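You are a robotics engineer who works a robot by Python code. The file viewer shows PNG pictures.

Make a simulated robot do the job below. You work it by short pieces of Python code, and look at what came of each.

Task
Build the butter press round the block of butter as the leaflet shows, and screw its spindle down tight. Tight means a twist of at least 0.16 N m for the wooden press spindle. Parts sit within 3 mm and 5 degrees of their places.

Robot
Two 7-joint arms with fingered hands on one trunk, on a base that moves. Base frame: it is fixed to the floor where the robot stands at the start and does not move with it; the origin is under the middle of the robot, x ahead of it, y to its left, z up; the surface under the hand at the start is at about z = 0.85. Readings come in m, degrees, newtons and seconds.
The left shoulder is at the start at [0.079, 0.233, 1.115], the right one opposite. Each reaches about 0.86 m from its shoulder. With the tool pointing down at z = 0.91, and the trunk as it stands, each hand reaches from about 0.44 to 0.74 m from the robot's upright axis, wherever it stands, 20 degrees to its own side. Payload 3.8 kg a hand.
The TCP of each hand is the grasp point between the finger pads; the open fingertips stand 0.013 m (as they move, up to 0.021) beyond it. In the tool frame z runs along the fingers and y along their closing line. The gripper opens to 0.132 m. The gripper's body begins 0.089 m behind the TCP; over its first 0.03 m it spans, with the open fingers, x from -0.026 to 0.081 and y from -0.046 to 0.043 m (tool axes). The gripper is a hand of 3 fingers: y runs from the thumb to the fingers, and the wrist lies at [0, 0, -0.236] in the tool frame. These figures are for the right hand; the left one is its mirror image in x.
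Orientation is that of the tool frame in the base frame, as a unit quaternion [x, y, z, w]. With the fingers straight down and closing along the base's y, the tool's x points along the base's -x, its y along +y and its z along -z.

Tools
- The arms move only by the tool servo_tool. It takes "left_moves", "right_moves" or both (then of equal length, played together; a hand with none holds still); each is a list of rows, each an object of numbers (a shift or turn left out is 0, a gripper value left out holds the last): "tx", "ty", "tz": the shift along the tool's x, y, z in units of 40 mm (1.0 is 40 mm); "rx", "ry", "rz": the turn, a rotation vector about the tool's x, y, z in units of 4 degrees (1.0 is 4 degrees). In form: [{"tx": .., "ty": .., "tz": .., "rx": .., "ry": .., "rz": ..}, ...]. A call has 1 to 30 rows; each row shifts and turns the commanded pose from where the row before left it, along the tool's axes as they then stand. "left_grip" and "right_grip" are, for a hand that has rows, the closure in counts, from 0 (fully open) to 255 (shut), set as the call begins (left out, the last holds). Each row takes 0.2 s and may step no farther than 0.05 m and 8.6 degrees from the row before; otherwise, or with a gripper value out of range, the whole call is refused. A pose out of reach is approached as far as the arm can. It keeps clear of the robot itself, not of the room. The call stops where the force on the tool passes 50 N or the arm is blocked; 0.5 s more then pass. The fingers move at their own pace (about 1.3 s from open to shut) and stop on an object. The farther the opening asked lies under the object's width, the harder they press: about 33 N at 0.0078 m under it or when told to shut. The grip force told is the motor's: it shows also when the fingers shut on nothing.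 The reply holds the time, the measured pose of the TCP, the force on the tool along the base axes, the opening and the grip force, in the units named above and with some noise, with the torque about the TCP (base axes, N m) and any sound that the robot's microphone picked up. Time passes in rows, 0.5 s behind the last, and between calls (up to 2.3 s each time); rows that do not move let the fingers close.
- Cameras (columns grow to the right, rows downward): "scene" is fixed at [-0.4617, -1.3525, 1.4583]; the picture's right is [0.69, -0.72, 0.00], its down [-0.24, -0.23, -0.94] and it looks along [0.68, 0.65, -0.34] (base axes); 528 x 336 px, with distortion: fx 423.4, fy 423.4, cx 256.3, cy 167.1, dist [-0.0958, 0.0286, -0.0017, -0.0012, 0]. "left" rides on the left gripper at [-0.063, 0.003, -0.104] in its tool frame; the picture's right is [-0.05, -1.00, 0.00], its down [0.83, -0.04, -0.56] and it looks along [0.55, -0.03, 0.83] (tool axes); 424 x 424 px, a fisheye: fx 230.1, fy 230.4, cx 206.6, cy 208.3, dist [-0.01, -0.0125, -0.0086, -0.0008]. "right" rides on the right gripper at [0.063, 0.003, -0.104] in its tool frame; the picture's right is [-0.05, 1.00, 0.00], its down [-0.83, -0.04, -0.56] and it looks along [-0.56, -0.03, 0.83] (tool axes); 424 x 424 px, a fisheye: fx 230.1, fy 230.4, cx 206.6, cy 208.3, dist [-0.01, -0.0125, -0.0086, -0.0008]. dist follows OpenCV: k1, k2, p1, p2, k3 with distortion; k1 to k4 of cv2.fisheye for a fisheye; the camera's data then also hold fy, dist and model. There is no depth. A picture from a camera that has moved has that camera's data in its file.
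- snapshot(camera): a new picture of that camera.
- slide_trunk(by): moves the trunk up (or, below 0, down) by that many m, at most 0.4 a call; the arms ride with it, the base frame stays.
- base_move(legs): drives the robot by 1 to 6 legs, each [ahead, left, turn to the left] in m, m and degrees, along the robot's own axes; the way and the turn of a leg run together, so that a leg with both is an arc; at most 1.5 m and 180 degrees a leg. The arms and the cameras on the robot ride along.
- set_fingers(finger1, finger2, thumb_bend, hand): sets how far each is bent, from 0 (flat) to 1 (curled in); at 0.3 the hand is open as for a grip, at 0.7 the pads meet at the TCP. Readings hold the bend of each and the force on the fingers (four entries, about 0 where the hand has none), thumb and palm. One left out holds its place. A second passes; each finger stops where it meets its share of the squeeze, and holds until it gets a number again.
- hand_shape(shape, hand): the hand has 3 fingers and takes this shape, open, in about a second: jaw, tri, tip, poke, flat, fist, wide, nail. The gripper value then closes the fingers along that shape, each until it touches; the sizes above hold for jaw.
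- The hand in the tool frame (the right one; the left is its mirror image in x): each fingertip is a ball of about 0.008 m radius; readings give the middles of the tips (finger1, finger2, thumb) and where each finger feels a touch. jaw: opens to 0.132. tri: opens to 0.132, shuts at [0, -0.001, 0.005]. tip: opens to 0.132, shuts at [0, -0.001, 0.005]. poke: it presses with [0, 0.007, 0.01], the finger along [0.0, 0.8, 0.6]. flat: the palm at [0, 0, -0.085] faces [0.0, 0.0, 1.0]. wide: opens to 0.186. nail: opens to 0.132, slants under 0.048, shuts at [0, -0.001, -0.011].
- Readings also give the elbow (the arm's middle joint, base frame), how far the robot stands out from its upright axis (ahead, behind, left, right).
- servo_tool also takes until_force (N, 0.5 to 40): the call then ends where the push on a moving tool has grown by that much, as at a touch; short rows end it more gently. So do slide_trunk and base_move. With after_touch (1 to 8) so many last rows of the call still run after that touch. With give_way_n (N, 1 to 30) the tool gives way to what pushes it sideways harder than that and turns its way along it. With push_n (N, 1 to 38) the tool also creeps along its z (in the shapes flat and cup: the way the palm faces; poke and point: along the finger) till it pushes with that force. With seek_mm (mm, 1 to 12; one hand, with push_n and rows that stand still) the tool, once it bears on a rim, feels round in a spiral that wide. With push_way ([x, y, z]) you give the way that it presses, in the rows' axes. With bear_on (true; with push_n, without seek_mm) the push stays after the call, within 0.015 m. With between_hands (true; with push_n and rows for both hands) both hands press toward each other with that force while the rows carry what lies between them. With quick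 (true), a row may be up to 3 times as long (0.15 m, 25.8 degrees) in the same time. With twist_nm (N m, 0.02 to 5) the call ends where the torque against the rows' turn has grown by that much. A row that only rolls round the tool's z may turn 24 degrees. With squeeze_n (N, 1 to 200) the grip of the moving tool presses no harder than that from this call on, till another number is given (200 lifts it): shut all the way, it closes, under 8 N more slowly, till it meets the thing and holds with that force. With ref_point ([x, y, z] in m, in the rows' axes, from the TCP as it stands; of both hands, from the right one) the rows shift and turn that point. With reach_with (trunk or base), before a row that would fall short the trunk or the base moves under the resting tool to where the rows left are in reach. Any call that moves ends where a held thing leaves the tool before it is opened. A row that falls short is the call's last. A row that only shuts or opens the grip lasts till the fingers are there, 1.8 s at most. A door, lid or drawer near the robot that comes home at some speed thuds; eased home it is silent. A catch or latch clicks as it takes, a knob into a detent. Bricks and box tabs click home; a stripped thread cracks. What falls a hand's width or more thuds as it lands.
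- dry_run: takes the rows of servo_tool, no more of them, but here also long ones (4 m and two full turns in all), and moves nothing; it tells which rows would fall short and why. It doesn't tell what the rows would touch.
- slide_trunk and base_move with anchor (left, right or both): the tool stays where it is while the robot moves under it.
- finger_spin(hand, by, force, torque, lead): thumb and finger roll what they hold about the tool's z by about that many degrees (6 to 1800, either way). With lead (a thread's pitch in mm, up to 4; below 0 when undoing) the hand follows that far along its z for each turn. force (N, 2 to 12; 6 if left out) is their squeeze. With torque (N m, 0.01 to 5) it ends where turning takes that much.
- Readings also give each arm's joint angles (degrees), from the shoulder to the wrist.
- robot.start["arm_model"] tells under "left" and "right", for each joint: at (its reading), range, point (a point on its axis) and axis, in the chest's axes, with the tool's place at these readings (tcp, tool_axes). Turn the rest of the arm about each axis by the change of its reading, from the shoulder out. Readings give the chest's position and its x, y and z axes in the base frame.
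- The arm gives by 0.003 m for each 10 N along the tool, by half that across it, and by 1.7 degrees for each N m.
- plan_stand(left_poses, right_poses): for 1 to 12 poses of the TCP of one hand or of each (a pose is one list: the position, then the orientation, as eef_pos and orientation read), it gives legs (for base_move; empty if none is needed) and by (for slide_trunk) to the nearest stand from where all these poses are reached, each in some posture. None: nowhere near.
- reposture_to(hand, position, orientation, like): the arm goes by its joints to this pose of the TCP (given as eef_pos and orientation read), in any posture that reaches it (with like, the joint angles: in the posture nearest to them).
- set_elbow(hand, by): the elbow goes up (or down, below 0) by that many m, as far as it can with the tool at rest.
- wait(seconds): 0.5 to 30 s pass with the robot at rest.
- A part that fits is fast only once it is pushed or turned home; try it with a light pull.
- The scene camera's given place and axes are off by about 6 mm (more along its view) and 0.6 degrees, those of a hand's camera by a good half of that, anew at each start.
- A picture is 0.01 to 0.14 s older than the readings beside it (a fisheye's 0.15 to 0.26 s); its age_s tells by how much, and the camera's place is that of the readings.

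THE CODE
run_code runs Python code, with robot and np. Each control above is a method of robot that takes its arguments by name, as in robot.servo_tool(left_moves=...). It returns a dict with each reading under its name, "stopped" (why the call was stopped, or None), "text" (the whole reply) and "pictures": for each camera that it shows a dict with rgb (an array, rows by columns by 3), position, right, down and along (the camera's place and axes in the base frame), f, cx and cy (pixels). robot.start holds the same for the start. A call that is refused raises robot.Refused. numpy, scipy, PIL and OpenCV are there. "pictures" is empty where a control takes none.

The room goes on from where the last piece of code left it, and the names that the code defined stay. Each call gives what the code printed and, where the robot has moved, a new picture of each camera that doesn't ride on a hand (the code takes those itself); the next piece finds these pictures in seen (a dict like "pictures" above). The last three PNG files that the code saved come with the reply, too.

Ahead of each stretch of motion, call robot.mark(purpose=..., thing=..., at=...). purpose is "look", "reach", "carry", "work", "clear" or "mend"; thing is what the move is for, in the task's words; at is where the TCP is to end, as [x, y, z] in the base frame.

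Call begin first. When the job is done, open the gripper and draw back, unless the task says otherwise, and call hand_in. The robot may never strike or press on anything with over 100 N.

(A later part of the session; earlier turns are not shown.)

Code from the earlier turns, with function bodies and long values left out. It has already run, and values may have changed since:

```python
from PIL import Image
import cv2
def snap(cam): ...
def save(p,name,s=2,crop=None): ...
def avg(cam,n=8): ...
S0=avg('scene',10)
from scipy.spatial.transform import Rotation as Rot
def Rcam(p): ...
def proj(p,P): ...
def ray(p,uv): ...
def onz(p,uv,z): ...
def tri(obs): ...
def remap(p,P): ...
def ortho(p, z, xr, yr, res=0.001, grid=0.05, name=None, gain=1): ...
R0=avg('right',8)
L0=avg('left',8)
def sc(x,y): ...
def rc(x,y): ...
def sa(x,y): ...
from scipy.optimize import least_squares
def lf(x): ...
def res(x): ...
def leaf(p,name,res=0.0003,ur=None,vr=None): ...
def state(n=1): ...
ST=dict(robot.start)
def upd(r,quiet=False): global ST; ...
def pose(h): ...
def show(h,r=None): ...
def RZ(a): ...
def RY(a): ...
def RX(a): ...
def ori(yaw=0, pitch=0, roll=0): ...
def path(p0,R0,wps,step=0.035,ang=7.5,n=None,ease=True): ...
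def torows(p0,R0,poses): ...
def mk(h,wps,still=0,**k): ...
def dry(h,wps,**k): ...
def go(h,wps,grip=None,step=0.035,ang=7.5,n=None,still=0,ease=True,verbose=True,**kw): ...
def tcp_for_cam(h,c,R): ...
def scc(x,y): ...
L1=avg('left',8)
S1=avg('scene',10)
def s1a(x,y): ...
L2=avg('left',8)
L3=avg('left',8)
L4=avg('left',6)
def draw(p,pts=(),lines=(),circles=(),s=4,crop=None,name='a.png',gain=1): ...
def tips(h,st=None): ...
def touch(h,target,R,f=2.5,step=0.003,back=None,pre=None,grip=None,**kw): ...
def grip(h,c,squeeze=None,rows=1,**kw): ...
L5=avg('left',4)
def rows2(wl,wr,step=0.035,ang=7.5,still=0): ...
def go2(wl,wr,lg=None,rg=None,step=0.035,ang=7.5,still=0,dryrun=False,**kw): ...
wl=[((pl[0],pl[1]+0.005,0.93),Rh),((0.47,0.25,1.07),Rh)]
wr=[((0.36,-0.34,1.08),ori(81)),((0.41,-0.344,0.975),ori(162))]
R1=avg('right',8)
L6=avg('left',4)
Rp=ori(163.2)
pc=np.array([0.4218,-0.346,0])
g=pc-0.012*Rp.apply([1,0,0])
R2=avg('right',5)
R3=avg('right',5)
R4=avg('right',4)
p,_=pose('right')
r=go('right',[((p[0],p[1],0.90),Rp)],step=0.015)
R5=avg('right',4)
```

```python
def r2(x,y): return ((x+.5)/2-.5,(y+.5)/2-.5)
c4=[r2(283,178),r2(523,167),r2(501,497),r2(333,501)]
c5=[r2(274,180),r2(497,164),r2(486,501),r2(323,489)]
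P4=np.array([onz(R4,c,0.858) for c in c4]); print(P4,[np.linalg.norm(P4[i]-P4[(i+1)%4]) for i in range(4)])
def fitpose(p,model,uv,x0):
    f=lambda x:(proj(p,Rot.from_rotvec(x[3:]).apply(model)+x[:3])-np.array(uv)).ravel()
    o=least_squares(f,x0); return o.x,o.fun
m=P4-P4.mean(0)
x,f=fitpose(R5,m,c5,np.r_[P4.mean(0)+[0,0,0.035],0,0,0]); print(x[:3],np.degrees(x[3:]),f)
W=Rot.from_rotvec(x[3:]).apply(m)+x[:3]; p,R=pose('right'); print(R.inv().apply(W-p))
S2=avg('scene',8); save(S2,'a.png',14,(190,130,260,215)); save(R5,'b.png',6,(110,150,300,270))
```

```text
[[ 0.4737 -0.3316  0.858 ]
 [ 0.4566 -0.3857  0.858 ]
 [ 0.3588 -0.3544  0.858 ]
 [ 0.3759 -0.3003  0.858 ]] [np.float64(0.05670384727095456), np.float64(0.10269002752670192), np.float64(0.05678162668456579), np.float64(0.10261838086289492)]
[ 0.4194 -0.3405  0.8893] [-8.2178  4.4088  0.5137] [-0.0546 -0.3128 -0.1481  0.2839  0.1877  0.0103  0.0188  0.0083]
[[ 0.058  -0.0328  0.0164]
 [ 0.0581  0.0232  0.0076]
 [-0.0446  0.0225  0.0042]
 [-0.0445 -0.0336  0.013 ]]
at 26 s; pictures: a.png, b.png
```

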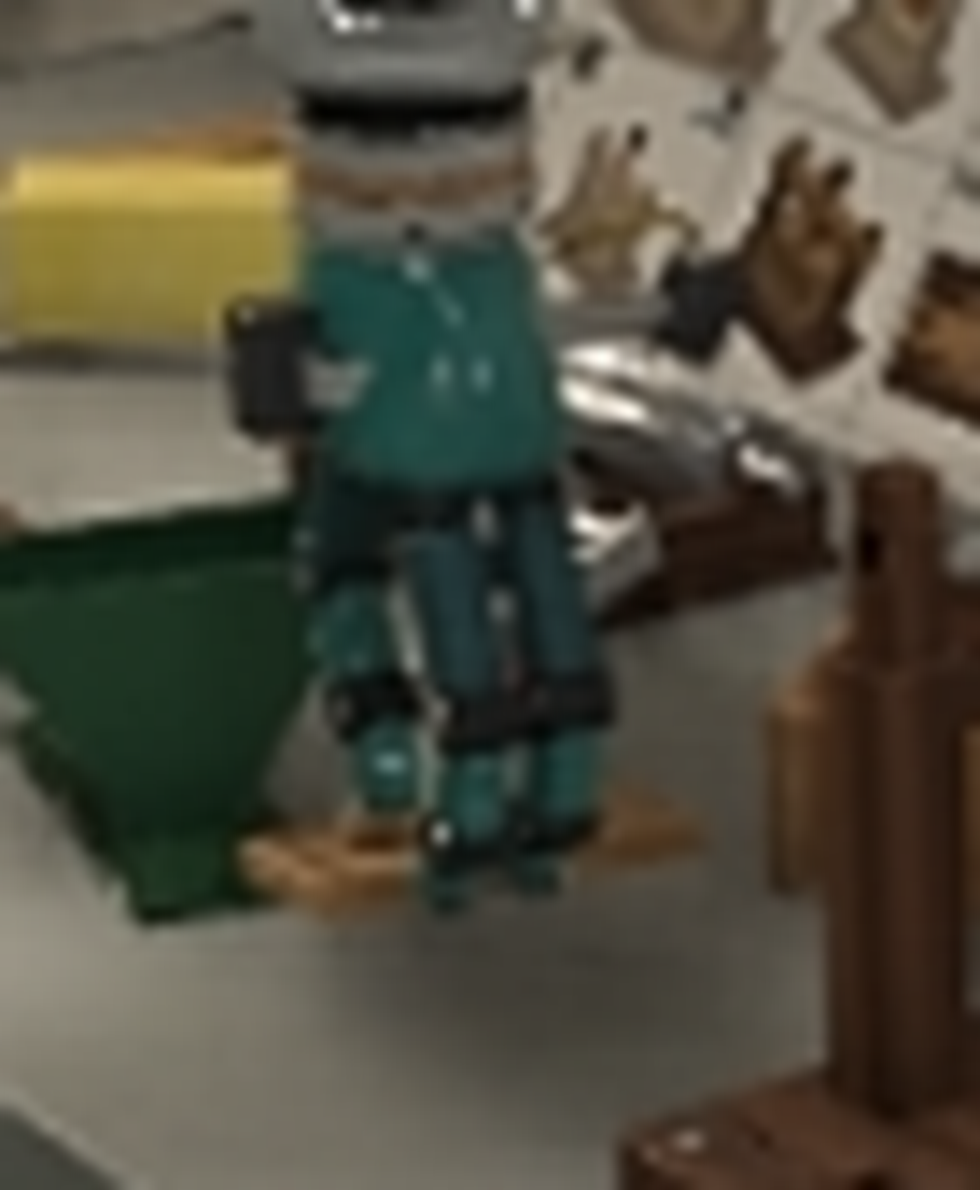

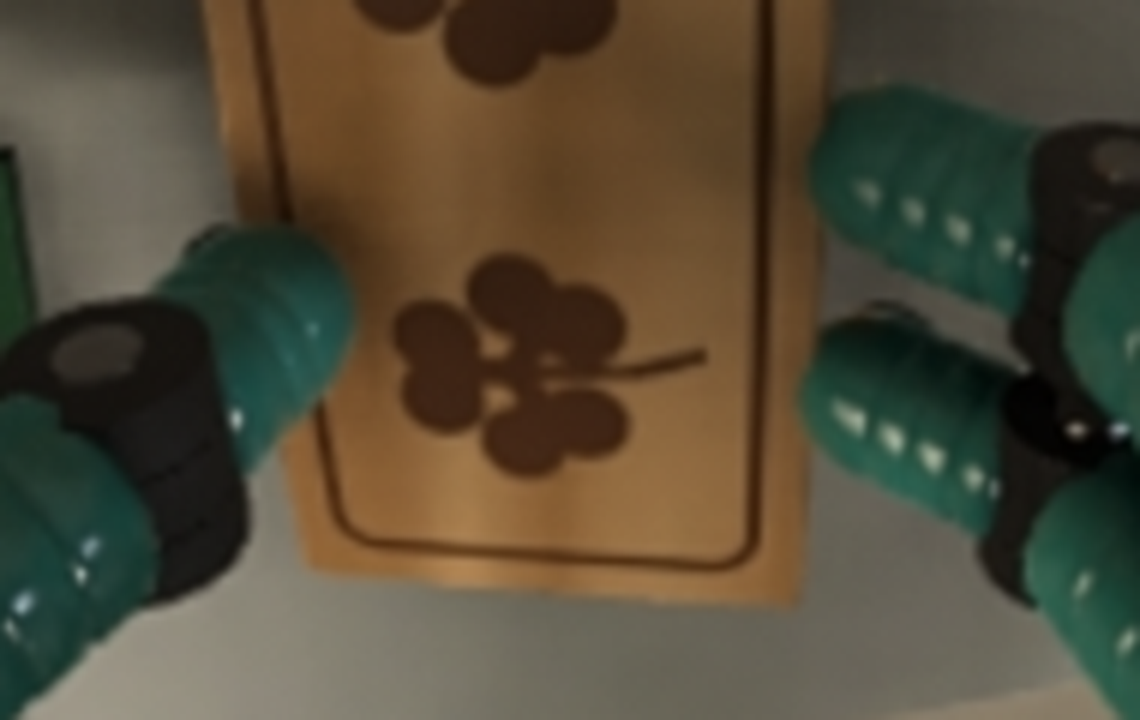

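```python
r=upd(robot.wait(seconds=2)); show('right',r); print(r['right_fingertips'],r['right_finger forces']); print([l for l in r['text'].split('\n') if l.split(':')[0] not in r]); print([k for k in r.keys()])
R6=avg('right',6); R6['st']=dict(ST)
d=np.abs(R6['rgb']-R5['rgb']).mean(2); Image.fromarray(np.clip(d*8,0,255).astype(np.uint8)).resize((848,848)).save('a.png')
```

```text
right t 28.4 stop None p [ 0.4106 -0.3429  0.8999] q [ 0.9891 -0.147   0.001   0.003 ] F [0.7, 0.3, -0.8] M [-0.04, 0.0, 0.02] open 0.041 gf 14.1 J [-11.4, 130.9, 24.1, 116.2, -64.1, 61.0, -36.0]
[[0.0123, 0.0281, 0.0053], [-0.0121, 0.0268, 0.0049], [0.0001, -0.0294, 0.0043]] [5.3, 5.7, 0.0, 0.1, 12.5, 0.0]
[]
['stopped', 'text', 'time_s', 'left_eef_pos', 'left_orientation', 'left_ft_force', 'left_mean force', 'left_moment', 'left_opening', 'left_grasp_force', 'left_shape', 'left_bend', 'left_finger forces', 'left_fingertips', 'left_touch', 'left_joint angles', 'left_elbow', 'right_eef_pos', 'right_orientation', 'right_ft_force', 'right_mean force', 'right_moment', 'right_opening', 'right_grasp_force', 'right_shape', 'right_bend', 'right_finger forces', 'right_fingertips', 'right_touch', 'right_joint angles', 'right_elbow', 'trunk travel left (down, up)', 'robot x, y, heading', 'stands out', 'chest position', 'chest axes', 'pictures']
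at 28 s; pictures: scene, a.png
```

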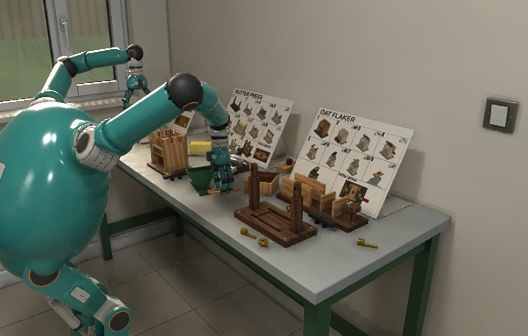

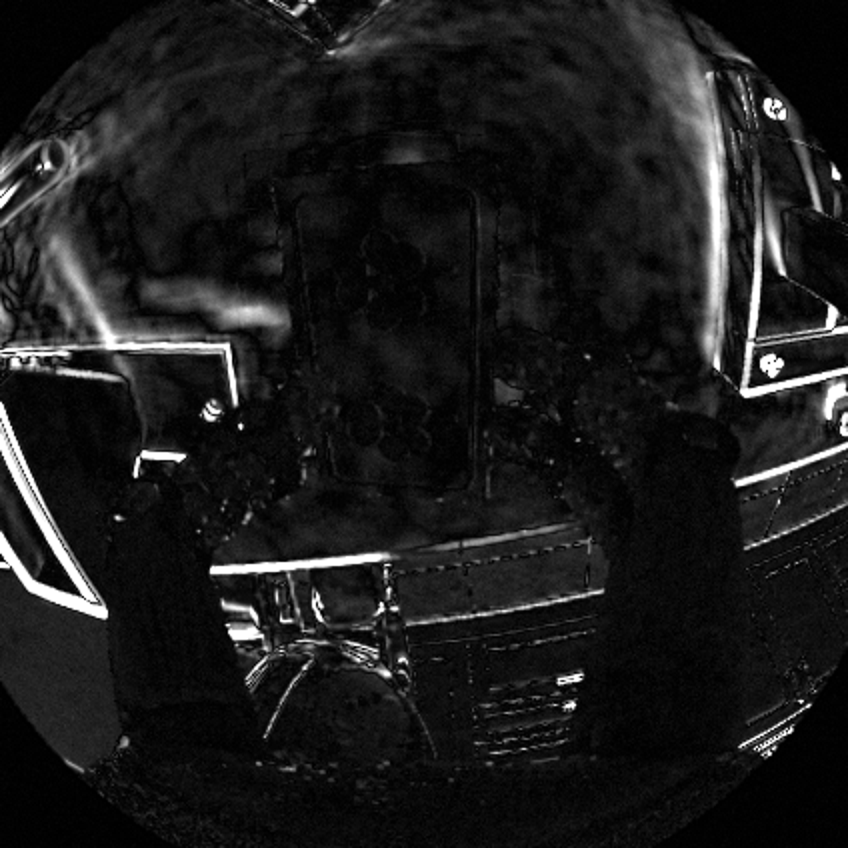

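```python
print(r['right_touch'],r['left_touch'])
# rough press pose from R0 / scene
def rc(x,y): return ((x+.5)/2.5-.5,(y+.5)/2.5-.5)
print('screw FL',tri([(R0,rc(333,401)),(R1,rc(855,354)),(R3,rc(1029,515))]))
print('screw BL',tri([(R0,rc(340,514)),(R1,rc(830,116))]))
sw=[onz(R0,rc(*uv),0.868) for uv in [(333,401),(111,400),(134,497),(340,514)]]; print(np.array(sw),np.mean(sw,0))
def q(R): return [float(v) for v in R.as_quat()]
def PQ(p,R): return [float(v) for v in p]+q(R)
yaw=-7.5
rp=[PQ((0.40,-0.585,0.885),ori(90+yaw)),PQ((0.40,-0.585,1.08),ori(90+yaw)),PQ((0.59,-0.55,0.93),ori(90+yaw)),PQ((0.63,-0.55,0.93),ori(270+yaw)),PQ((0.59,-0.72,0.93),ori(180+yaw)),PQ((0.365,-0.6,0.93),ori(90+yaw)),PQ((0.43,-0.6,0.93),ori(270+yaw)),PQ((0.40,-0.54,0.94),ori(180+yaw)),PQ((0.39,-0.66,0.94),ori(180+yaw))]
lp=[PQ((0.395,-0.61,0.93),ori(90+yaw))]
print(robot.plan_stand(right_poses=rp)['text'])
print(robot.plan_stand(right_poses=rp,left_poses=lp)['text'])
```

```text
[[0.0117, 0.0217, 0.0057], [-0.0124, 0.022, 0.0059], [-0.0043, -0.0315, 0.0122]] [[-0.0107, 0.0391, 0.0058], [0.0113, 0.04, 0.0052], [-0.0009, -0.0442, 0.0041]]
screw FL (array([ 0.3676, -0.4764,  0.8753]), [0.3904302353260232, 3.0423236409878474, 3.9350395005085828])
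screw BL (array([ 0.4691, -0.4922,  0.8714]), [0.7251927205389636, 1.4049163317342885])
[[ 0.3696 -0.4795  0.868 ]
 [ 0.3398 -0.698   0.868 ]
 [ 0.4405 -0.7118  0.868 ]
 [ 0.4722 -0.4952  0.868 ]] [ 0.4055 -0.5961  0.868 ]
legs: [[0.15, -0.15, 0.0]]
by: 0.0
legs: [[0.075, -0.45, 0.0]]
by: 0.0
at 28 s; pictures: scene
```

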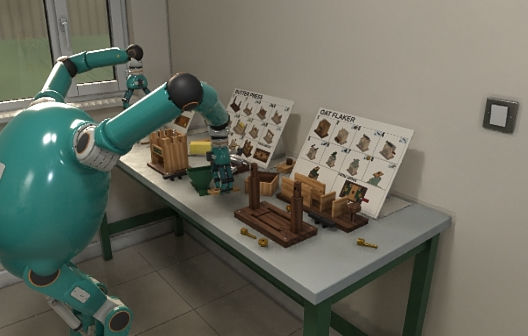

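```python
AM=robot.start['arm_model']
def fk(h,qd,full=False):
    m=AM[h]; R=np.eye(3); t=np.zeros(3); pts=[]
    for i in range(7):
        pt=np.array(m['point'][i]); ax=np.array(m['axis'][i]); ax=ax/np.linalg.norm(ax)
        pts.append(R@pt+t)
        Ri=Rot.from_rotvec(ax*np.radians(qd[i]-m['at'][i])).as_matrix()
        t=t+R@(pt-Ri@pt); R=R@Ri
    p=R@np.array(m['tcp'])+t; T=R@np.array(m['tool_axes']).T
    return (p,T,np.array(pts)) if full else (p,T)
def chest(st=None):
    st=st or ST
    return np.array(st['chest position']),np.array(st['chest axes']).T
cp,cR=chest()
for h in('left','right'):
    p,T=fk(h,ST[h+'_joint angles']); print(cp+cR@p,ST[h+'_eef_pos'],Rot.from_matrix(cR@T).as_quat())
def stand(x,y,hd,dz=0,pitch=23.8):
    R=RZ(hd); return np.array([x,y,0])+R.apply([0.034,0,1.1015+dz]),(R*RY(pitch)).as_matrix()
def ik(h,p,R,ch,q0,w=0.002):
    cp,cR=ch; pt=cR.T@(np.array(p)-cp); Rt=cR.T@R.as_matrix(); lo,hi=np.array(AM[h]['range']).T
    q0=np.clip(q0,lo+1,hi-1)
    def f(qd):
        a,T=fk(h,qd); mid=(qd-(lo+hi)/2)/((hi-lo)/2)
        return np.r_[(a-pt)*100,Rot.from_matrix(Rt.T@T).as_rotvec()*20,w*(qd-q0)/10,0.05*mid**5]
    o=least_squares(f,q0,bounds=(lo,hi),max_nfev=60)
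    a,T,pts=fk(h,o.x,True)
    return o.x,np.linalg.norm(a-pt),np.degrees(Rot.from_matrix(Rt.T@T).magnitude()),np.minimum(o.x-lo,hi-o.x).min(),cp+cR@pts[3]
def chk(h,poses,ch,q0=None):
    q0=np.array(q0 if q0 is not None else ST[h+'_joint angles'])
    for P in poses:
        best=None
        for d7 in (0,100,-100):
            qq=q0.copy(); qq[6]+=d7
            s=ik(h,P[:3],Rot.from_quat(P[3:]),ch,qq)
            if best is None or s[1]+s[2]*0.002<best[1]+best[2]*0.002-1e-4: best=s
        print(h,np.round(P[:3],3),np.round(best[0]),'err %.4f %.1f margin %.0f'%best[1:4],'elbow',np.round(best[4],2))
for sx,sy in [(-0.03,-0.45)]:
    ch=stand(sx,sy,-7.5); print(sx,sy)
    chk('right',rp+[PQ((0.305,-0.56,0.865),ori(90)),PQ((0.50,-0.87,0.865),ori(60)),PQ((0.38,-0.5,1.02),ori(172)),PQ((0.355,-0.69,1.02),ori(172)),PQ((0.56,-0.77,0.93),ori(172)),PQ((0.81,-0.32,0.89),ori(180))],ch); chk('left',lp+[PQ((0.81,-0.32,0.89),ori(0))],ch)
```

```text
[0.474  0.2503 1.0698] [0.4728, 0.2497, 1.0699] [-0.6592  0.7519  0.0034 -0.001 ]
[ 0.4117 -0.3432  0.8988] [0.4106, -0.3429, 0.8999] [ 0.9892 -0.1467  0.      0.0033]
-0.03 -0.45
right [ 0.4   -0.585  0.885] [-62. 147.  90. 116. -82.  65.  73.] err 0.0386 12.0 margin 0 elbow [ 0.21 -0.91  1.19]
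right [ 0.4   -0.585  1.08 ] [-36. 147.  90. 104. -58.  83.  66.] err 0.0323 10.9 margin 0 elbow [ 0.18 -0.89  1.27]
right [ 0.59 -0.55  0.93] [-61. 147.  90. 100. -80.  51.  58.] err 0.1126 30.1 margin 0 elbow [ 0.21 -0.91  1.19]
right [ 0.63 -0.55  0.93] [ -62.  147.   90.   97.  -81.   48. -125.] err 0.1315 33.5 margin 0 elbow [ 0.21 -0.91  1.19]
right [ 0.59 -0.72  0.93] [-62. 147.  90.  83. -77.  66. -50.] err 0.0579 18.1 margin 0 elbow [ 0.21 -0.91  1.18]
right [ 0.365 -0.6    0.93 ] [-54. 147.  90. 118. -74.  73.  75.] err 0.0208 6.8 margin 0 elbow [ 0.2  -0.9   1.21]
right [ 0.43 -0.6   0.93] [ -56.  147.   90.  110.  -75.   69. -113.] err 0.0363 11.6 margin 0 elbow [ 0.2  -0.91  1.2 ]
right [ 0.4  -0.54  0.94] [-53. 147.  90. 117. -74.  64. -15.] err 0.0520 16.1 margin 0 elbow [ 0.2  -0.9   1.22]
right [ 0.39 -0.66  0.94] [-55. 147.  90. 108. -73.  81. -25.] err 0.0044 1.5 margin 0 elbow [ 0.2  -0.9   1.21]
right [ 0.305 -0.56   0.865] [-63. 147.  90. 131. -86.  64.  81.] err 0.0343 10.5 margin 0 elbow [ 0.21 -0.91  1.18]
right [ 0.5   -0.87   0.865] [-66. 147.  80.  69. -71.  75.  45.] err 0.0025 0.8 margin 0 elbow [ 0.21 -0.92  1.17]
right [ 0.38 -0.5   1.02] [-40. 147.  90. 117. -63.  66. -13.] err 0.0601 19.0 margin 0 elbow [ 0.19 -0.89  1.26]
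right [ 0.355 -0.69   1.02 ] [-30. 141.  74. 110. -58.  84. -30.] err 0.0000 0.0 margin 6 elbow [ 0.15 -0.91  1.27]
right [ 0.56 -0.77  0.93] [-63. 147.  90.  78. -76.  73. -54.] err 0.0355 11.6 margin 0 elbow [ 0.21 -0.91  1.18]
right [ 0.81 -0.32  0.89] [-66. 147.  90. 102. -92.  24. -32.] err 0.3739 53.3 margin 0 elbow [ 0.21 -0.91  1.17]
left [ 0.395 -0.61   0.93 ] [132.  26. -89.  85. -70.  79.  84.] err 0.0000 0.0 margin 36 elbow [ 0.38 -0.31  1.21]
left [ 0.81 -0.32  0.89] [113.  30. -88.  11. -78.  74. -77.] err 0.0484 15.8 margin 9 elbow [ 0.4  -0.27  1.11]
at 28 s; pictures: none, as the robot has not moved
```

```python
QN=[120,60,-90,100,-75,80,40]
ch=stand(-0.03,-0.45,-7.5)
chk('right',rp+[PQ((0.305,-0.56,0.865),ori(90)),PQ((0.50,-0.87,0.865),ori(60)),PQ((0.38,-0.5,1.02),ori(172)),PQ((0.355,-0.69,1.02),ori(172)),PQ((0.56,-0.77,0.93),ori(172)),PQ((0.81,-0.32,0.89),ori(180))],ch,QN)
print('from here'); chk('right',[PQ((0.41,-0.344,1.06),ori(120)),PQ((0.405,-0.585,1.06),ori(82.5)),PQ((0.405,-0.585,0.885),ori(82.5))],chest())
chk('right',[PQ((0.41,-0.344,1.06),ori(120)),PQ((0.405,-0.585,1.06),ori(82.5)),PQ((0.405,-0.585,0.885),ori(82.5))],chest(),QN)
```

```text
right [ 0.4   -0.585  0.885] [121.  55. -91. 112. -80.  76.  81.] err 0.0000 0.0 margin 32 elbow [ 0.29 -0.85  1.19]
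right [ 0.4   -0.585  1.08 ] [142.  58. -87. 100. -58.  92.  72.] err 0.0000 0.0 margin 23 elbow [ 0.25 -0.84  1.29]
right [ 0.59 -0.55  0.93] [126.  28. -96.  48. -67.  85.  44.] err 0.0000 0.0 margin 30 elbow [ 0.34 -0.71  1.18]
right [ 0.63 -0.55  0.93] [ 123.   11.  -88.   11.  -75.   92. -154.] err 0.0028 1.0 margin 9 elbow [ 0.33 -0.62  1.14]
right [ 0.59 -0.72  0.93] [121.  48. -94.  57. -71.  86. -57.] err 0.0000 0.0 margin 29 elbow [ 0.31 -0.82  1.18]
right [ 0.365 -0.6    0.93 ] [126.  62. -89. 120. -75.  78.  83.] err 0.0000 0.0 margin 24 elbow [ 0.26 -0.88  1.22]
right [ 0.43 -0.6   0.93] [ 124.   57.  -88.  105.  -75.   81. -107.] err 0.0000 0.0 margin 34 elbow [ 0.28 -0.86  1.2 ]
right [ 0.4  -0.54  0.94] [128.  50. -88. 107. -73.  80.  -7.] err 0.0000 0.0 margin 35 elbow [ 0.3  -0.82  1.22]
right [ 0.39 -0.66  0.94] [125.  70. -89. 116. -74.  81. -19.] err 0.0000 0.0 margin 28 elbow [ 0.23 -0.91  1.22]
right [ 0.305 -0.56   0.865] [120.  53. -90. 130. -86.  74.  94.] err 0.0000 0.0 margin 14 elbow [ 0.29 -0.85  1.18]
right [ 0.5   -0.87   0.865] [110.  74. -92.  80. -77.  77.  50.] err 0.0000 0.0 margin 38 elbow [ 0.22 -0.94  1.16]
right [ 0.38 -0.5   1.02] [137.  46. -84. 103. -64.  86.  -4.] err 0.0000 0.0 margin 29 elbow [ 0.29 -0.79  1.26]
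right [ 0.355 -0.69   1.02 ] [134.  79. -86. 119. -64.  89. -22.] err 0.0000 0.0 margin 25 elbow [ 0.19 -0.94  1.25]
right [ 0.56 -0.77  0.93] [121.  58. -95.  67. -72.  84. -57.] err 0.0000 0.0 margin 31 elbow [ 0.28 -0.87  1.19]
right [ 0.81 -0.32  0.89] [119.  -3. -80.  11. -88.  54. -58.] err 0.1214 33.5 margin 9 elbow [ 0.31 -0.55  1.1 ]
from here
right [ 0.41  -0.344  1.06 ] [  6. 127.  32. 106. -54.  90.   4.] err 0.0000 0.0 margin 20 elbow [ 0.15 -0.49  1.28]
right [ 0.405 -0.585  1.06 ] [ 28. 127. -13.  76. -54.  91.  -4.] err 0.0000 0.0 margin 20 elbow [ 0.12 -0.5   1.27]
right [ 0.405 -0.585  0.885] [-15. 107.  25.  86. -73.  78.   6.] err 0.0000 0.0 margin 37 elbow [ 0.11 -0.55  1.18]
right [ 0.41  -0.344  1.06 ] [135. 100. -88. 113. -65. 101.  13.] err 0.0000 0.0 margin 14 elbow [ 0.18 -0.52  1.23]
right [ 0.405 -0.585  1.06 ] [110. 111. -72.  80. -76. 106.   4.] err 0.0000 0.0 margin 9 elbow [ 0.12 -0.54  1.21]
right [ 0.405 -0.585  0.885] [ 96. 112. -89.  91. -72.  74.   5.] err 0.0000 0.0 margin 35 elbow [ 0.12 -0.54  1.19]
at 28 s; pictures: none, as the robot has not moved
```

```python
for uv in [(108,195),(100,230),(112,172),(132,318)]:
    r_=ray(S0,uv)
    print(uv,[np.round(S0['position']+r_*(y-S0['position'][1])/r_[1],3) for y in (-0.15,-0.08,0)])
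ortho(R0,0.85,(-0.2,0.4),(-0.4,0.3),0.001,name='a.png')
ch=stand(-0.005,-0.45,8)
chk('right',rp+[PQ((0.305,-0.56,0.865),ori(90)),PQ((0.50,-0.87,0.865),ori(60)),PQ((0.38,-0.5,1.02),ori(172)),PQ((0.355,-0.69,1.02),ori(172)),PQ((0.56,-0.77,0.93),ori(172)),PQ((0.81,-0.32,0.89),ori(180))],ch,QN); chk('left',lp,ch)
cp,cR=chest()
qa=ik('right',(0.41,-0.344,1.07),ori(150),chest(),np.array(ST['right_joint angles']))[0]
qb=ik('right',(0.43,-0.20,1.11),ori(85),chest(),np.array(QN))[0]; print(qa,qb)
for t in np.linspace(0,1,9):
    p,T=fk('right',qa+(qb-qa)*t); print(cp+cR@p,(cR@T)[:,2])
```

```text
(108, 195) [array([ 0.097, -0.15 ,  0.923]), array([ 0.13 , -0.08 ,  0.891]), array([0.167, 0.   , 0.856])]
(100, 230) [array([ 0.054, -0.15 ,  0.812]), array([ 0.084, -0.08 ,  0.775]), array([0.118, 0.   , 0.732])]
(112, 172) [array([ 0.121, -0.15 ,  0.995]), array([ 0.155, -0.08 ,  0.968]), array([0.193, 0.   , 0.937])]
(132, 318) [array([ 0.123, -0.15 ,  0.419]), array([ 0.157, -0.08 ,  0.359]), array([0.196, 0.   , 0.29 ])]
right [ 0.4   -0.585  0.885] [117.  78. -90. 132. -83.  76.  93.] err 0.0000 0.0 margin 12 elbow [ 0.35 -0.87  1.19]
right [ 0.4   -0.585  1.08 ] [141.  81. -84. 119. -56.  96.  85.] err 0.0000 0.0 margin 19 elbow [ 0.31 -0.87  1.27]
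right [ 0.59 -0.55  0.93] [123.  60. -95.  84. -72.  81.  63.] err 0.0000 0.0 margin 34 elbow [ 0.4  -0.78  1.2 ]
right [ 0.63 -0.55  0.93] [ 121.   55.  -92.   71.  -73.   85. -124.] err 0.0000 0.0 margin 30 elbow [ 0.41 -0.75  1.19]
right [ 0.59 -0.72  0.93] [118.  81. -93.  88. -74.  83. -44.] err 0.0000 0.0 margin 32 elbow [ 0.34 -0.88  1.19]
right [ 0.365 -0.6    0.93 ] [122.  85. -86. 139. -75.  80.  95.] err 0.0000 0.0 margin 5 elbow [ 0.32 -0.89  1.21]
right [ 0.43 -0.6   0.93] [120.  82. -87. 126. -76.  81. -96.] err 0.0000 0.0 margin 18 elbow [ 0.34 -0.88  1.21]
right [ 0.4  -0.54  0.94] [125.  72. -87. 128. -74.  80.   6.] err 0.0000 0.0 margin 16 elbow [ 0.37 -0.83  1.22]
right [ 0.39 -0.66  0.94] [118.  96. -84. 136. -74.  83. -10.] err 0.0000 0.0 margin 8 elbow [ 0.27 -0.93  1.2 ]
right [ 0.305 -0.56   0.865] [ 165.   47. -147.  144.  -74.   28.   98.] err 0.0062 2.1 margin 0 elbow [ 0.32 -0.7   1.36]
right [ 0.5   -0.87   0.865] [ 99. 105. -89. 101. -77.  73.  55.] err 0.0000 0.0 margin 42 elbow [ 0.23 -0.96  1.18]
right [ 0.38 -0.5   1.02] [135.  66. -82. 122. -62.  87.  10.] err 0.0000 0.0 margin 22 elbow [ 0.37 -0.8   1.26]
right [ 0.355 -0.69   1.02 ] [122. 105. -70. 136. -60.  95. -13.] err 0.0000 0.0 margin 8 elbow [ 0.22 -0.96  1.21]
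right [ 0.56 -0.77  0.93] [116.  90. -92.  94. -75.  83. -47.] err 0.0000 0.0 margin 32 elbow [ 0.3  -0.92  1.19]
right [ 0.81 -0.32  0.89] [117.  11. -85.  11. -82.  66. -57.] err 0.0721 22.5 margin 9 elbow [ 0.4  -0.53  1.11]
left [ 0.395 -0.61   0.93 ] [136.   7. -86.  72. -69.  81.  76.] err 0.0000 0.0 margin 30 elbow [ 0.33 -0.32  1.2 ]
[  6.5656 127.7143  32.9988 104.5334 -53.2636  90.9694 -26.7941] [144.7847  77.6062 -89.0523 106.3979 -56.8001  98.9438  65.2136]
[ 0.41  -0.344  1.07 ] [-0.     -0.     -1.0001]
[ 0.4045 -0.3725  1.0769] [ 0.0493  0.0832 -0.9954]
[ 0.4044 -0.3802  1.0718] [ 0.0721  0.1838 -0.9804]
[ 0.4114 -0.3667  1.0627] [ 0.0643  0.2772 -0.9587]
[ 0.4221 -0.336   1.0574] [ 0.0289  0.3375 -0.9409]
[ 0.4314 -0.2951  1.0597] [-0.0192  0.3437 -0.939 ]
[ 0.4355 -0.2534  1.0698] [-0.0549  0.2853 -0.9569]
[ 0.4343 -0.2195  1.0865] [-0.0529  0.1656 -0.9848]
[ 0.43 -0.2   1.11] [-0.      0.     -1.0001]
at 28 s; pictures: a.png
```

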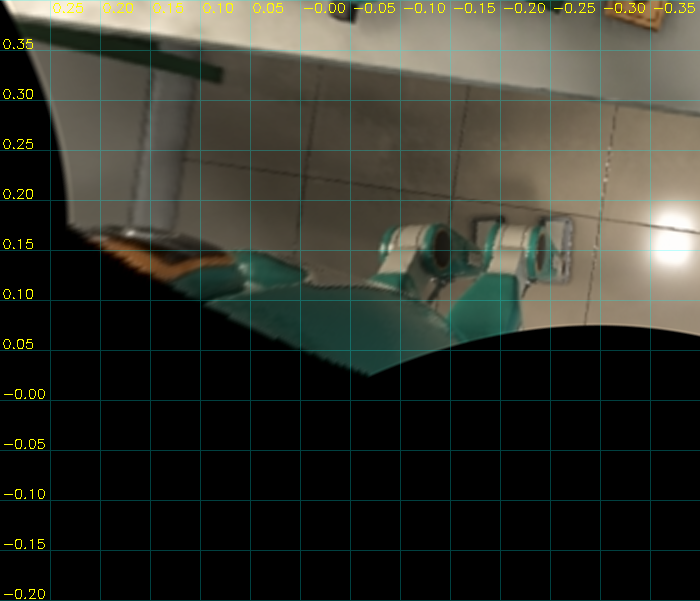

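```python
robot.mark(purpose='carry',thing='print plate',at=[0.405,-0.585,1.10])
r=go('right',[((0.41,-0.344,1.07),ori(150))],step=0.03)
qb=ik('right',(0.423,-0.135,1.10),ori(82.5),chest(),np.array(QN))[0]; print(qb)
r=upd(robot.reposture_to(hand='right',position=[0.423,-0.135,1.10],orientation=q(ori(82.5)),like=[float(v) for v in qb])); show('right',r); print(r['right_fingertips'],r['right_elbow'])
```

```text
right t 30.3 stop None p [ 0.4115 -0.3444  1.0707] q [ 0.9669 -0.255   0.001  -0.001 ] F [-0.6, -0.3, 0.0] M [0.0, 0.01, 0.05] open 0.041 gf 13.7 J [10.2, 130.5, 27.1, 104.2, -50.9, 88.4, -29.3]
[143.8581  68.6576 -86.643  106.6729 -56.0648  95.3592  76.4456]
Traceback (most recent call last):
  File "code28", line 5, in <module>
    r=upd(robot.reposture_to(hand='right',position=[0.423,-0.135,1.10],orientation=q(ori(82.5)),like=[float(v) for v in qb])); show('right',r); print(r['right_fingertips'],r['right_elbow'])
          ~~~~~~~~~~~~~~~~~~^^^^^^^^^^^^^^^^^^^^^^^^^^^^^^^^^^^^^^^^^^^^^^^^^^^^^^^^^^^^^^^^^^^^^^^^^^^^^^^^^^^^^^^^^^^^^^^^
Refused: it found no way there; nothing moved
at 30 s; pictures: scene
```

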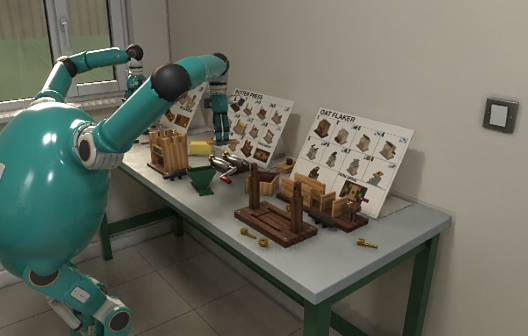

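```python
dry('right',[((0.423,-0.135,1.10),ori(82.5))])
dry('right',[((0.44,-0.2,1.10),ori(82.5))])
dry('right',[((0.405,-0.585,1.08),ori(82.5)),((0.405,-0.585,0.885),ori(82.5))])
dry('right',[((0.45,-0.45,1.08),ori(100)),((0.62,-0.1,1.05),ori(82.5))])
```

```text
11 right hand would fall short: row 10, 11 (row 10: joint 2 at its end (1 is at the shoulder); short by 0.018 m and 6.0 degrees; another posture of the arm reaches the last pose; with reach_with the robot looks for a place from which the rows are in reach)
right fingertips at the last pose, as now bent (base frame): [[0.394, -0.142, 1.094], [0.398, -0.118, 1.094], [0.452, -0.137, 1.094]]
11 every row is in reach
right fingertips at the last pose, as now bent (base frame): [[0.411, -0.207, 1.094], [0.415, -0.183, 1.094], [0.469, -0.202, 1.095]]
17 every row is in reach
right fingertips at the last pose, as now bent (base frame): [[0.373, -0.592, 0.881], [0.377, -0.569, 0.881], [0.431, -0.588, 0.881]]
20 right hand would fall short: row 14, 15, 16, 17, 18, 19, 20 (row 14: joint 2 at its end (1 is at the shoulder); short by 0.03 m and 1.0 degrees; another posture of the arm reaches the last pose; with reach_with the robot looks for a place from which the rows are in reach)
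right fingertips at the last pose, as now bent (base frame): [[0.59, -0.108, 1.043], [0.595, -0.084, 1.043], [0.649, -0.104, 1.044]]
at 30 s; pictures: scene
```

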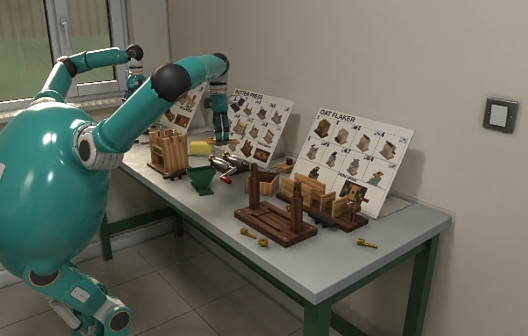

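```python
robot.mark(purpose='carry',thing='print plate',at=[0.405,-0.605,0.885])
r=go('right',[((0.385,-0.47,1.075),ori(112)),((0.375,-0.59,1.065),ori(82.5))],still=3)
def shot(h,n=5):
    p=avg(h,n); p['st']=dict(ST); p['h']=h; return p
R7=shot('right'); save(R7,'a.png',2.5); print(r['right_fingertips'],r['right_elbow'])
```

```text
right t 33.2 stop None p [ 0.3732 -0.5896  1.0659] q [-0.6569  0.7539  0.001  -0.004 ] F [0.7, -0.1, -0.1] M [-0.01, 0.0, 0.02] open 0.041 gf 13.8 J [4.0, 102.7, 43.8, 79.1, -82.6, 115.6, 6.5]
[[0.0123, 0.0281, 0.0053], [-0.0126, 0.0279, 0.0049], [0.0001, -0.0294, 0.0043]] [0.1073, -0.5551, 1.1713]
at 33 s; pictures: scene, a.png
```

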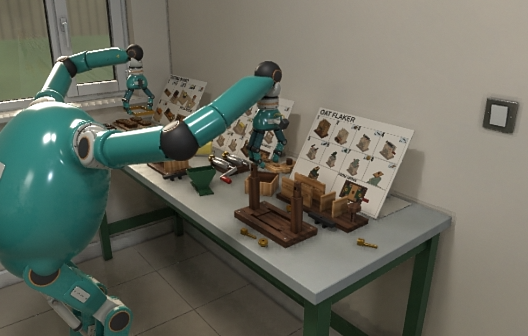

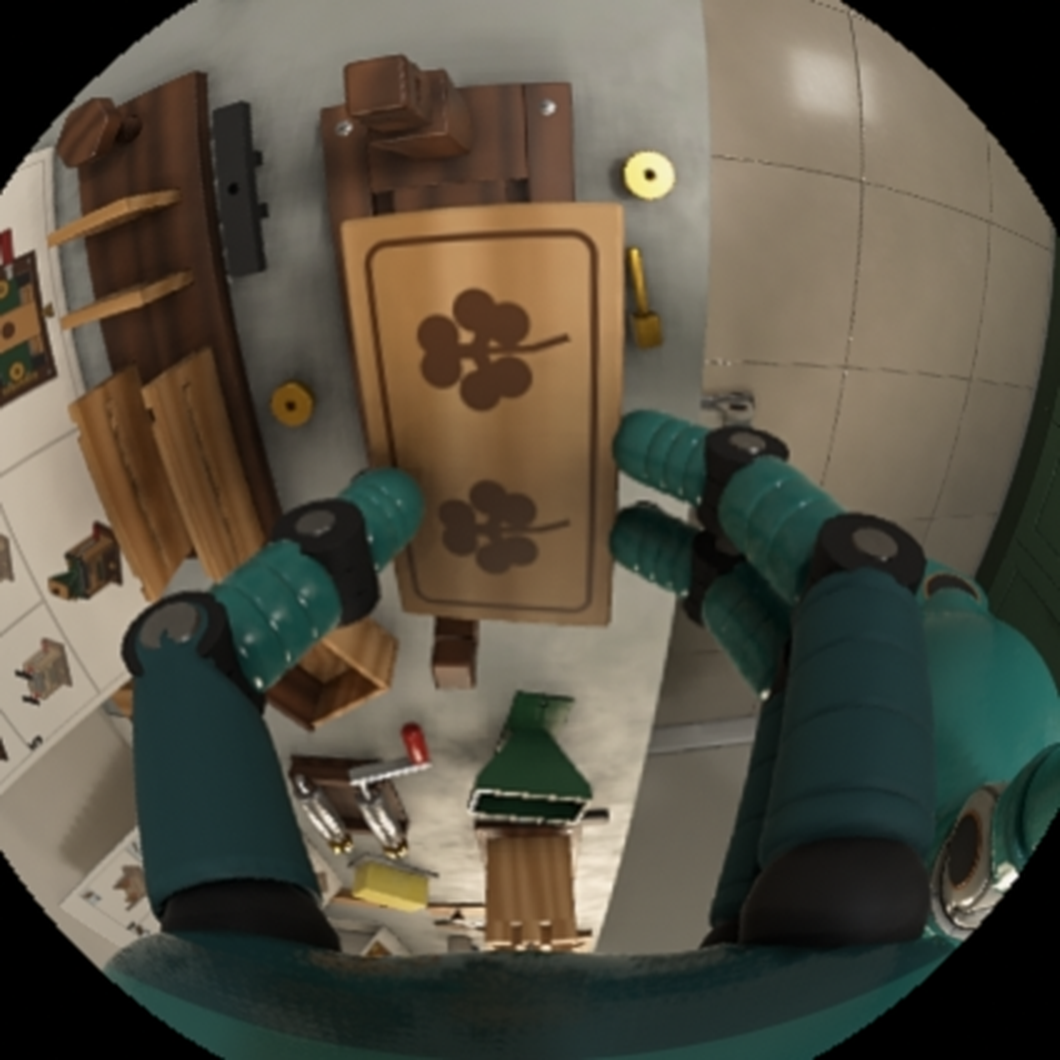

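```python
for n_,p_ in dict(R0=R0,R1=R1,R2=R2,R3=R3,R4=R4,R5=R5,R6=R6,R7=R7).items(): p_['h']='right'; p_['name']=n_
for n_,p_ in dict(L0=L0,L1=L1,L2=L2,L3=L3,L4=L4,L5=L5,L6=L6).items(): p_['h']='left'; p_['name']=n_
for n_,p_ in dict(S0=S0,S1=S1,S2=S2).items(): p_['h']='scene'; p_['name']=n_
CAL={'left':np.zeros(6),'right':np.zeros(6),'scene':np.zeros(6)}
def C(p,cal=None,dp=None):
    c=(cal or CAL)[p['h']].copy()
    if dp is not None: c=c+dp
    U,_,Vt=np.linalg.svd(Rcam(p)); R=U@Vt; o=dict(p)
    o['position']=p['position']+R@c[:3]
    R2=R@Rot.from_rotvec(c[3:]).as_matrix(); o['right'],o['down'],o['along']=R2.T
    return o
ps=[snap('right') for _ in range(4)]
for p in ps: print(p['position'],p['along'],p['right'])
def patches(feats,rad=0.012,res=0.0002,name='a.png'):
    rows=[]
    W=max(len(f[1]) for f in feats)
    for X,ims in feats:
        row=[]
        for p in ims:
            im=ortho(C(p),X[2],(X[0]-rad,X[0]+rad),(X[1]-rad,X[1]+rad),res,grid=0,gain=1.3)[:int(2*rad/res),:int(2*rad/res)].copy()
            n=im.shape[0]//2; cv2.drawMarker(im,(n,n),(0,255,255),cv2.MARKER_CROSS,8,1); cv2.putText(im,p.get('name',''),(2,12),0,0.4,(255,255,0),1); row.append(im)
        row+= [np.zeros_like(row[0])]*(W-len(row)); rows.append(np.hstack(row))
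    Image.fromarray(np.vstack(rows)).save(name)
def r25(x,y): return rc(x,y)
OBS={
'FL':[(R0,rc(333,401)),(R1,rc(855,354)),(R3,rc(1029,515))],
'BL':[(R0,rc(340,514)),(R1,rc(830,116))],
'FR':[(R0,rc(111,400)),(R7,rc(547,107))],
'BR':[(R0,rc(134,497)),(R7,rc(344,128))],
'nut':[(R0,rc(133,342)),(R7,rc(650,175))],
'hop':[(R0,rc(618,428)),(R1,rc(337,417)),(L0,rc(723,143))],
}
for k,v in OBS.items(): print(k,tri([(C(p),uv) for p,uv in v]))
F=[(tri(OBS['FL'])[0],[R0,R1,R2,R3,R4,R6,S0]),(tri(OBS['BL'])[0],[R0,R1,R6]),(tri(OBS['FR'])[0],[R0,R7,S0]),(tri(OBS['BR'])[0],[R0,R7,S0]),(tri(OBS['nut'])[0],[R0,R7,S0]),(tri(OBS['hop'])[0],[R0,R1,R6,L0])]
patches(F,0.016,0.0002)
```

```text
[ 0.3616 -0.6512  1.1691] [ 0.101   0.5402 -0.8355] [-0.9816  0.191   0.0048]
[ 0.3616 -0.6512  1.1691] [ 0.101   0.5402 -0.8355] [-0.9816  0.191   0.0048]
[ 0.3616 -0.6512  1.1691] [ 0.101   0.5402 -0.8355] [-0.9816  0.191   0.0048]
[ 0.3616 -0.6512  1.1691] [ 0.101   0.5402 -0.8355] [-0.9816  0.191   0.0048]
FL (array([ 0.3676, -0.4764,  0.8754]), [0.41411064839794776, 3.030904139326108, 3.9466228464155955])
BL (array([ 0.4691, -0.4921,  0.8715]), [0.7299637337284687, 1.4071214201724307])
FR (array([ 0.3378, -0.6907,  0.8758]), [0.1367370159921543, 0.2622836925949268])
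BR (array([ 0.4364, -0.7046,  0.8754]), [0.010404806776681153, 0.02056446993599627])
nut (array([ 0.2928, -0.6488,  0.8728]), [0.38872709110250353, 0.6777238741056184])
hop (array([ 0.4356, -0.2172,  0.7751]), [13.653325952018806, 32.271077079582255, 36.768175376325814])
at 33 s; pictures: a.png
```

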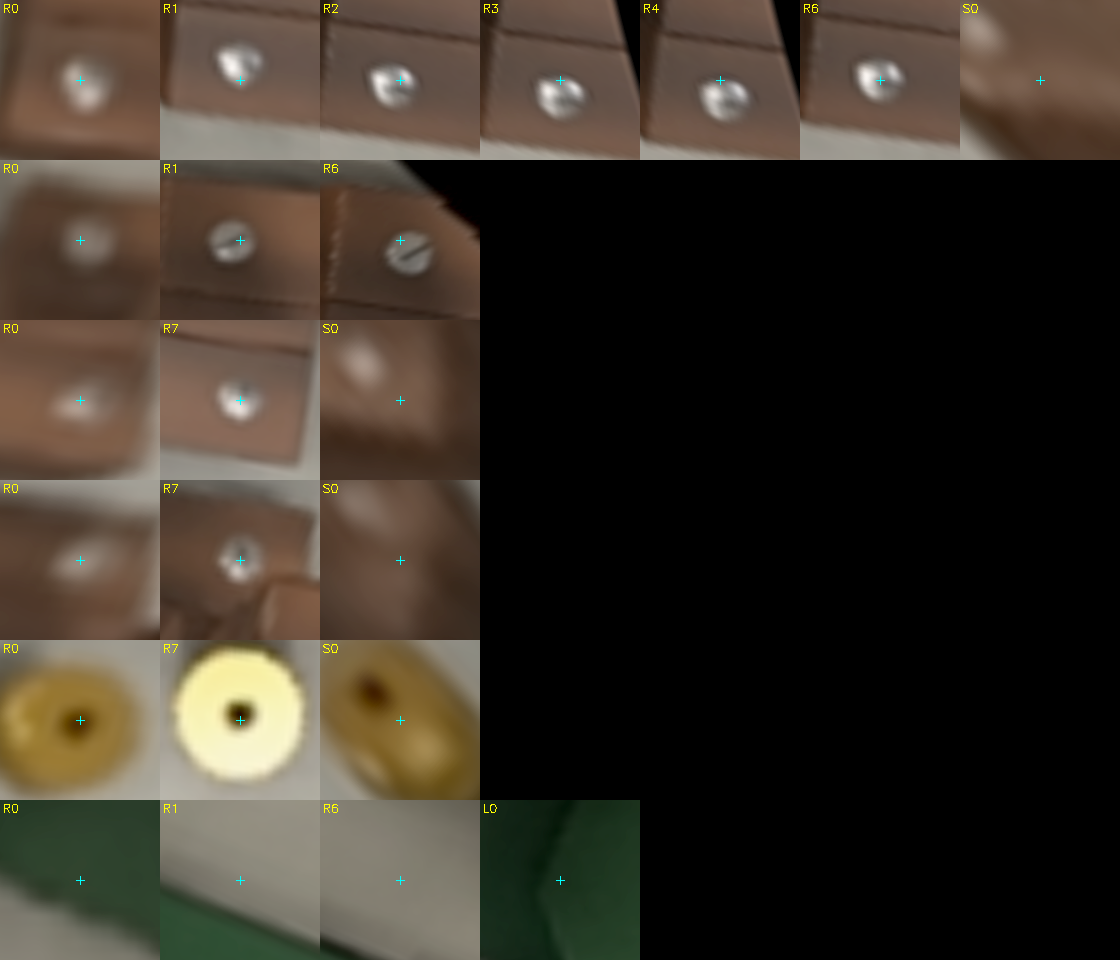

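```python
def pobs(p,X,col,row,rad=0.016,res=0.0002):
    n=rad/res
    return (p,proj(C(p),np.array([X[0]-(row-n)*res,X[1]-(col-n)*res,X[2]])))
OBS={}
OBS['FL']=[pobs(p,F[0][0],*c) for p,c in zip([R0,R1,R2,R3,R4,R6],[(86,86),(80,64),(74,86),(81,97),(85,99),(80,80)])]
OBS['BL']=[pobs(p,F[1][0],*c) for p,c in zip([R0,R1,R6],[(88,80),(72,82),(90,93)])]
OBS['FR']=[pobs(p,F[2][0],*c) for p,c in zip([R0,R7],[(83,83),(79,81)])]
OBS['BR']=[pobs(p,F[3][0],*c) for p,c in zip([R0,R7],[(82,80),(81,80)])]
OBS['nut']=[pobs(p,F[4][0],*c) for p,c in zip([R0,R7],[(77,82),(80,74)])]
def gpatch(p,X,rad,res,blur):
    xs=np.arange(rad,-rad-1e-9,-res); A,B=np.meshgrid(xs,xs,indexing='ij')
    im=remap(C(p),np.stack([X[0]+A,X[1]+B,np.full_like(A,X[2])],-1)).astype(np.float32).mean(2)
    im=np.log(im+8)
    return cv2.GaussianBlur(im,(0,0),blur/res)-cv2.GaussianBlur(im,(0,0),0.005/res)
def match(X,ref,others,rad=0.012,search=0.008,res=0.0002,blur=0.0007):
    T=gpatch(ref,X,rad,res,blur); out=[(ref,proj(C(ref),np.array(X)))]; sc_=[]
    for p in others:
        I=gpatch(p,X,rad+search,res,blur); M=cv2.matchTemplate(I,T,cv2.TM_CCOEFF_NORMED)
        _,mv,_,(c,r_)=cv2.minMaxLoc(M); n=(M.shape[0]-1)/2
        sc_.append((p['name'],round(mv,2),round(-(r_-n)*res*1e3,1),round(-(c-n)*res*1e3,1)))
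        if mv>0.6: out.append((p,proj(C(p),np.array([X[0]-(r_-n)*res,X[1]-(c-n)*res,X[2]]))))
    print(np.round(X,4),sc_); return out
for k,X,rad in [('cl1',(0.440,-0.349,0.858),0.016),('cl2',(0.400,-0.337,0.858),0.016),('pc1',(0.467,-0.337,0.858),0.008),('pc2',(0.455,-0.377,0.858),0.008),('pc3',(0.374,-0.353,0.858),0.008),('pc4',(0.385,-0.312,0.858),0.008)]:
    OBS[k]=match(X,R1,[R0,R2,R3,L0],rad=rad,search=0.009)
OBS['hop']=[(R0,rc(618,428)),(R1,rc(337,417)),(R6,r2(211,412))]
save(R0,'a.png',5,(60,0,330,125)); save(R7,'b.png',5,(275,0,424,200))
```

```text
[ 0.44  -0.349  0.858] [('R0', 0.9, 3.8, -2.2), ('R2', 0.96, -1.6, 1.2), ('R3', 0.94, -3.4, 1.4), ('L0', 0.97, 1.4, 0.6)]
[ 0.4   -0.337  0.858] [('R0', 0.93, 4.2, -1.4), ('R2', 0.96, -2.6, 2.4), ('R3', 0.94, -5.2, 2.8), ('L0', 0.97, 2.0, 1.0)]
[ 0.467 -0.337  0.858] [('R0', 0.64, -4.8, -0.4), ('R2', 0.98, -0.6, 1.0), ('R3', 0.97, -1.8, 1.4), ('L0', 0.83, 1.0, 0.4)]
[ 0.455 -0.377  0.858] [('R0', 0.78, 4.4, -2.4), ('R2', 0.95, -1.6, -0.0), ('R3', 0.94, -3.0, -0.2), ('L0', 0.45, -3.8, 9.0)]
[ 0.374 -0.353  0.858] [('R0', 0.83, 4.2, -1.2), ('R2', 0.93, -3.4, 2.2), ('R3', 0.91, -6.6, 2.4), ('L0', 0.82, 2.6, 1.2)]
[ 0.385 -0.312  0.858] [('R0', 0.78, 4.6, -1.4), ('R2', 0.96, -2.6, 3.6), ('R3', 0.95, -5.6, 4.4), ('L0', 0.78, 2.6, 0.6)]
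at 33 s; pictures: a.png, b.png
```

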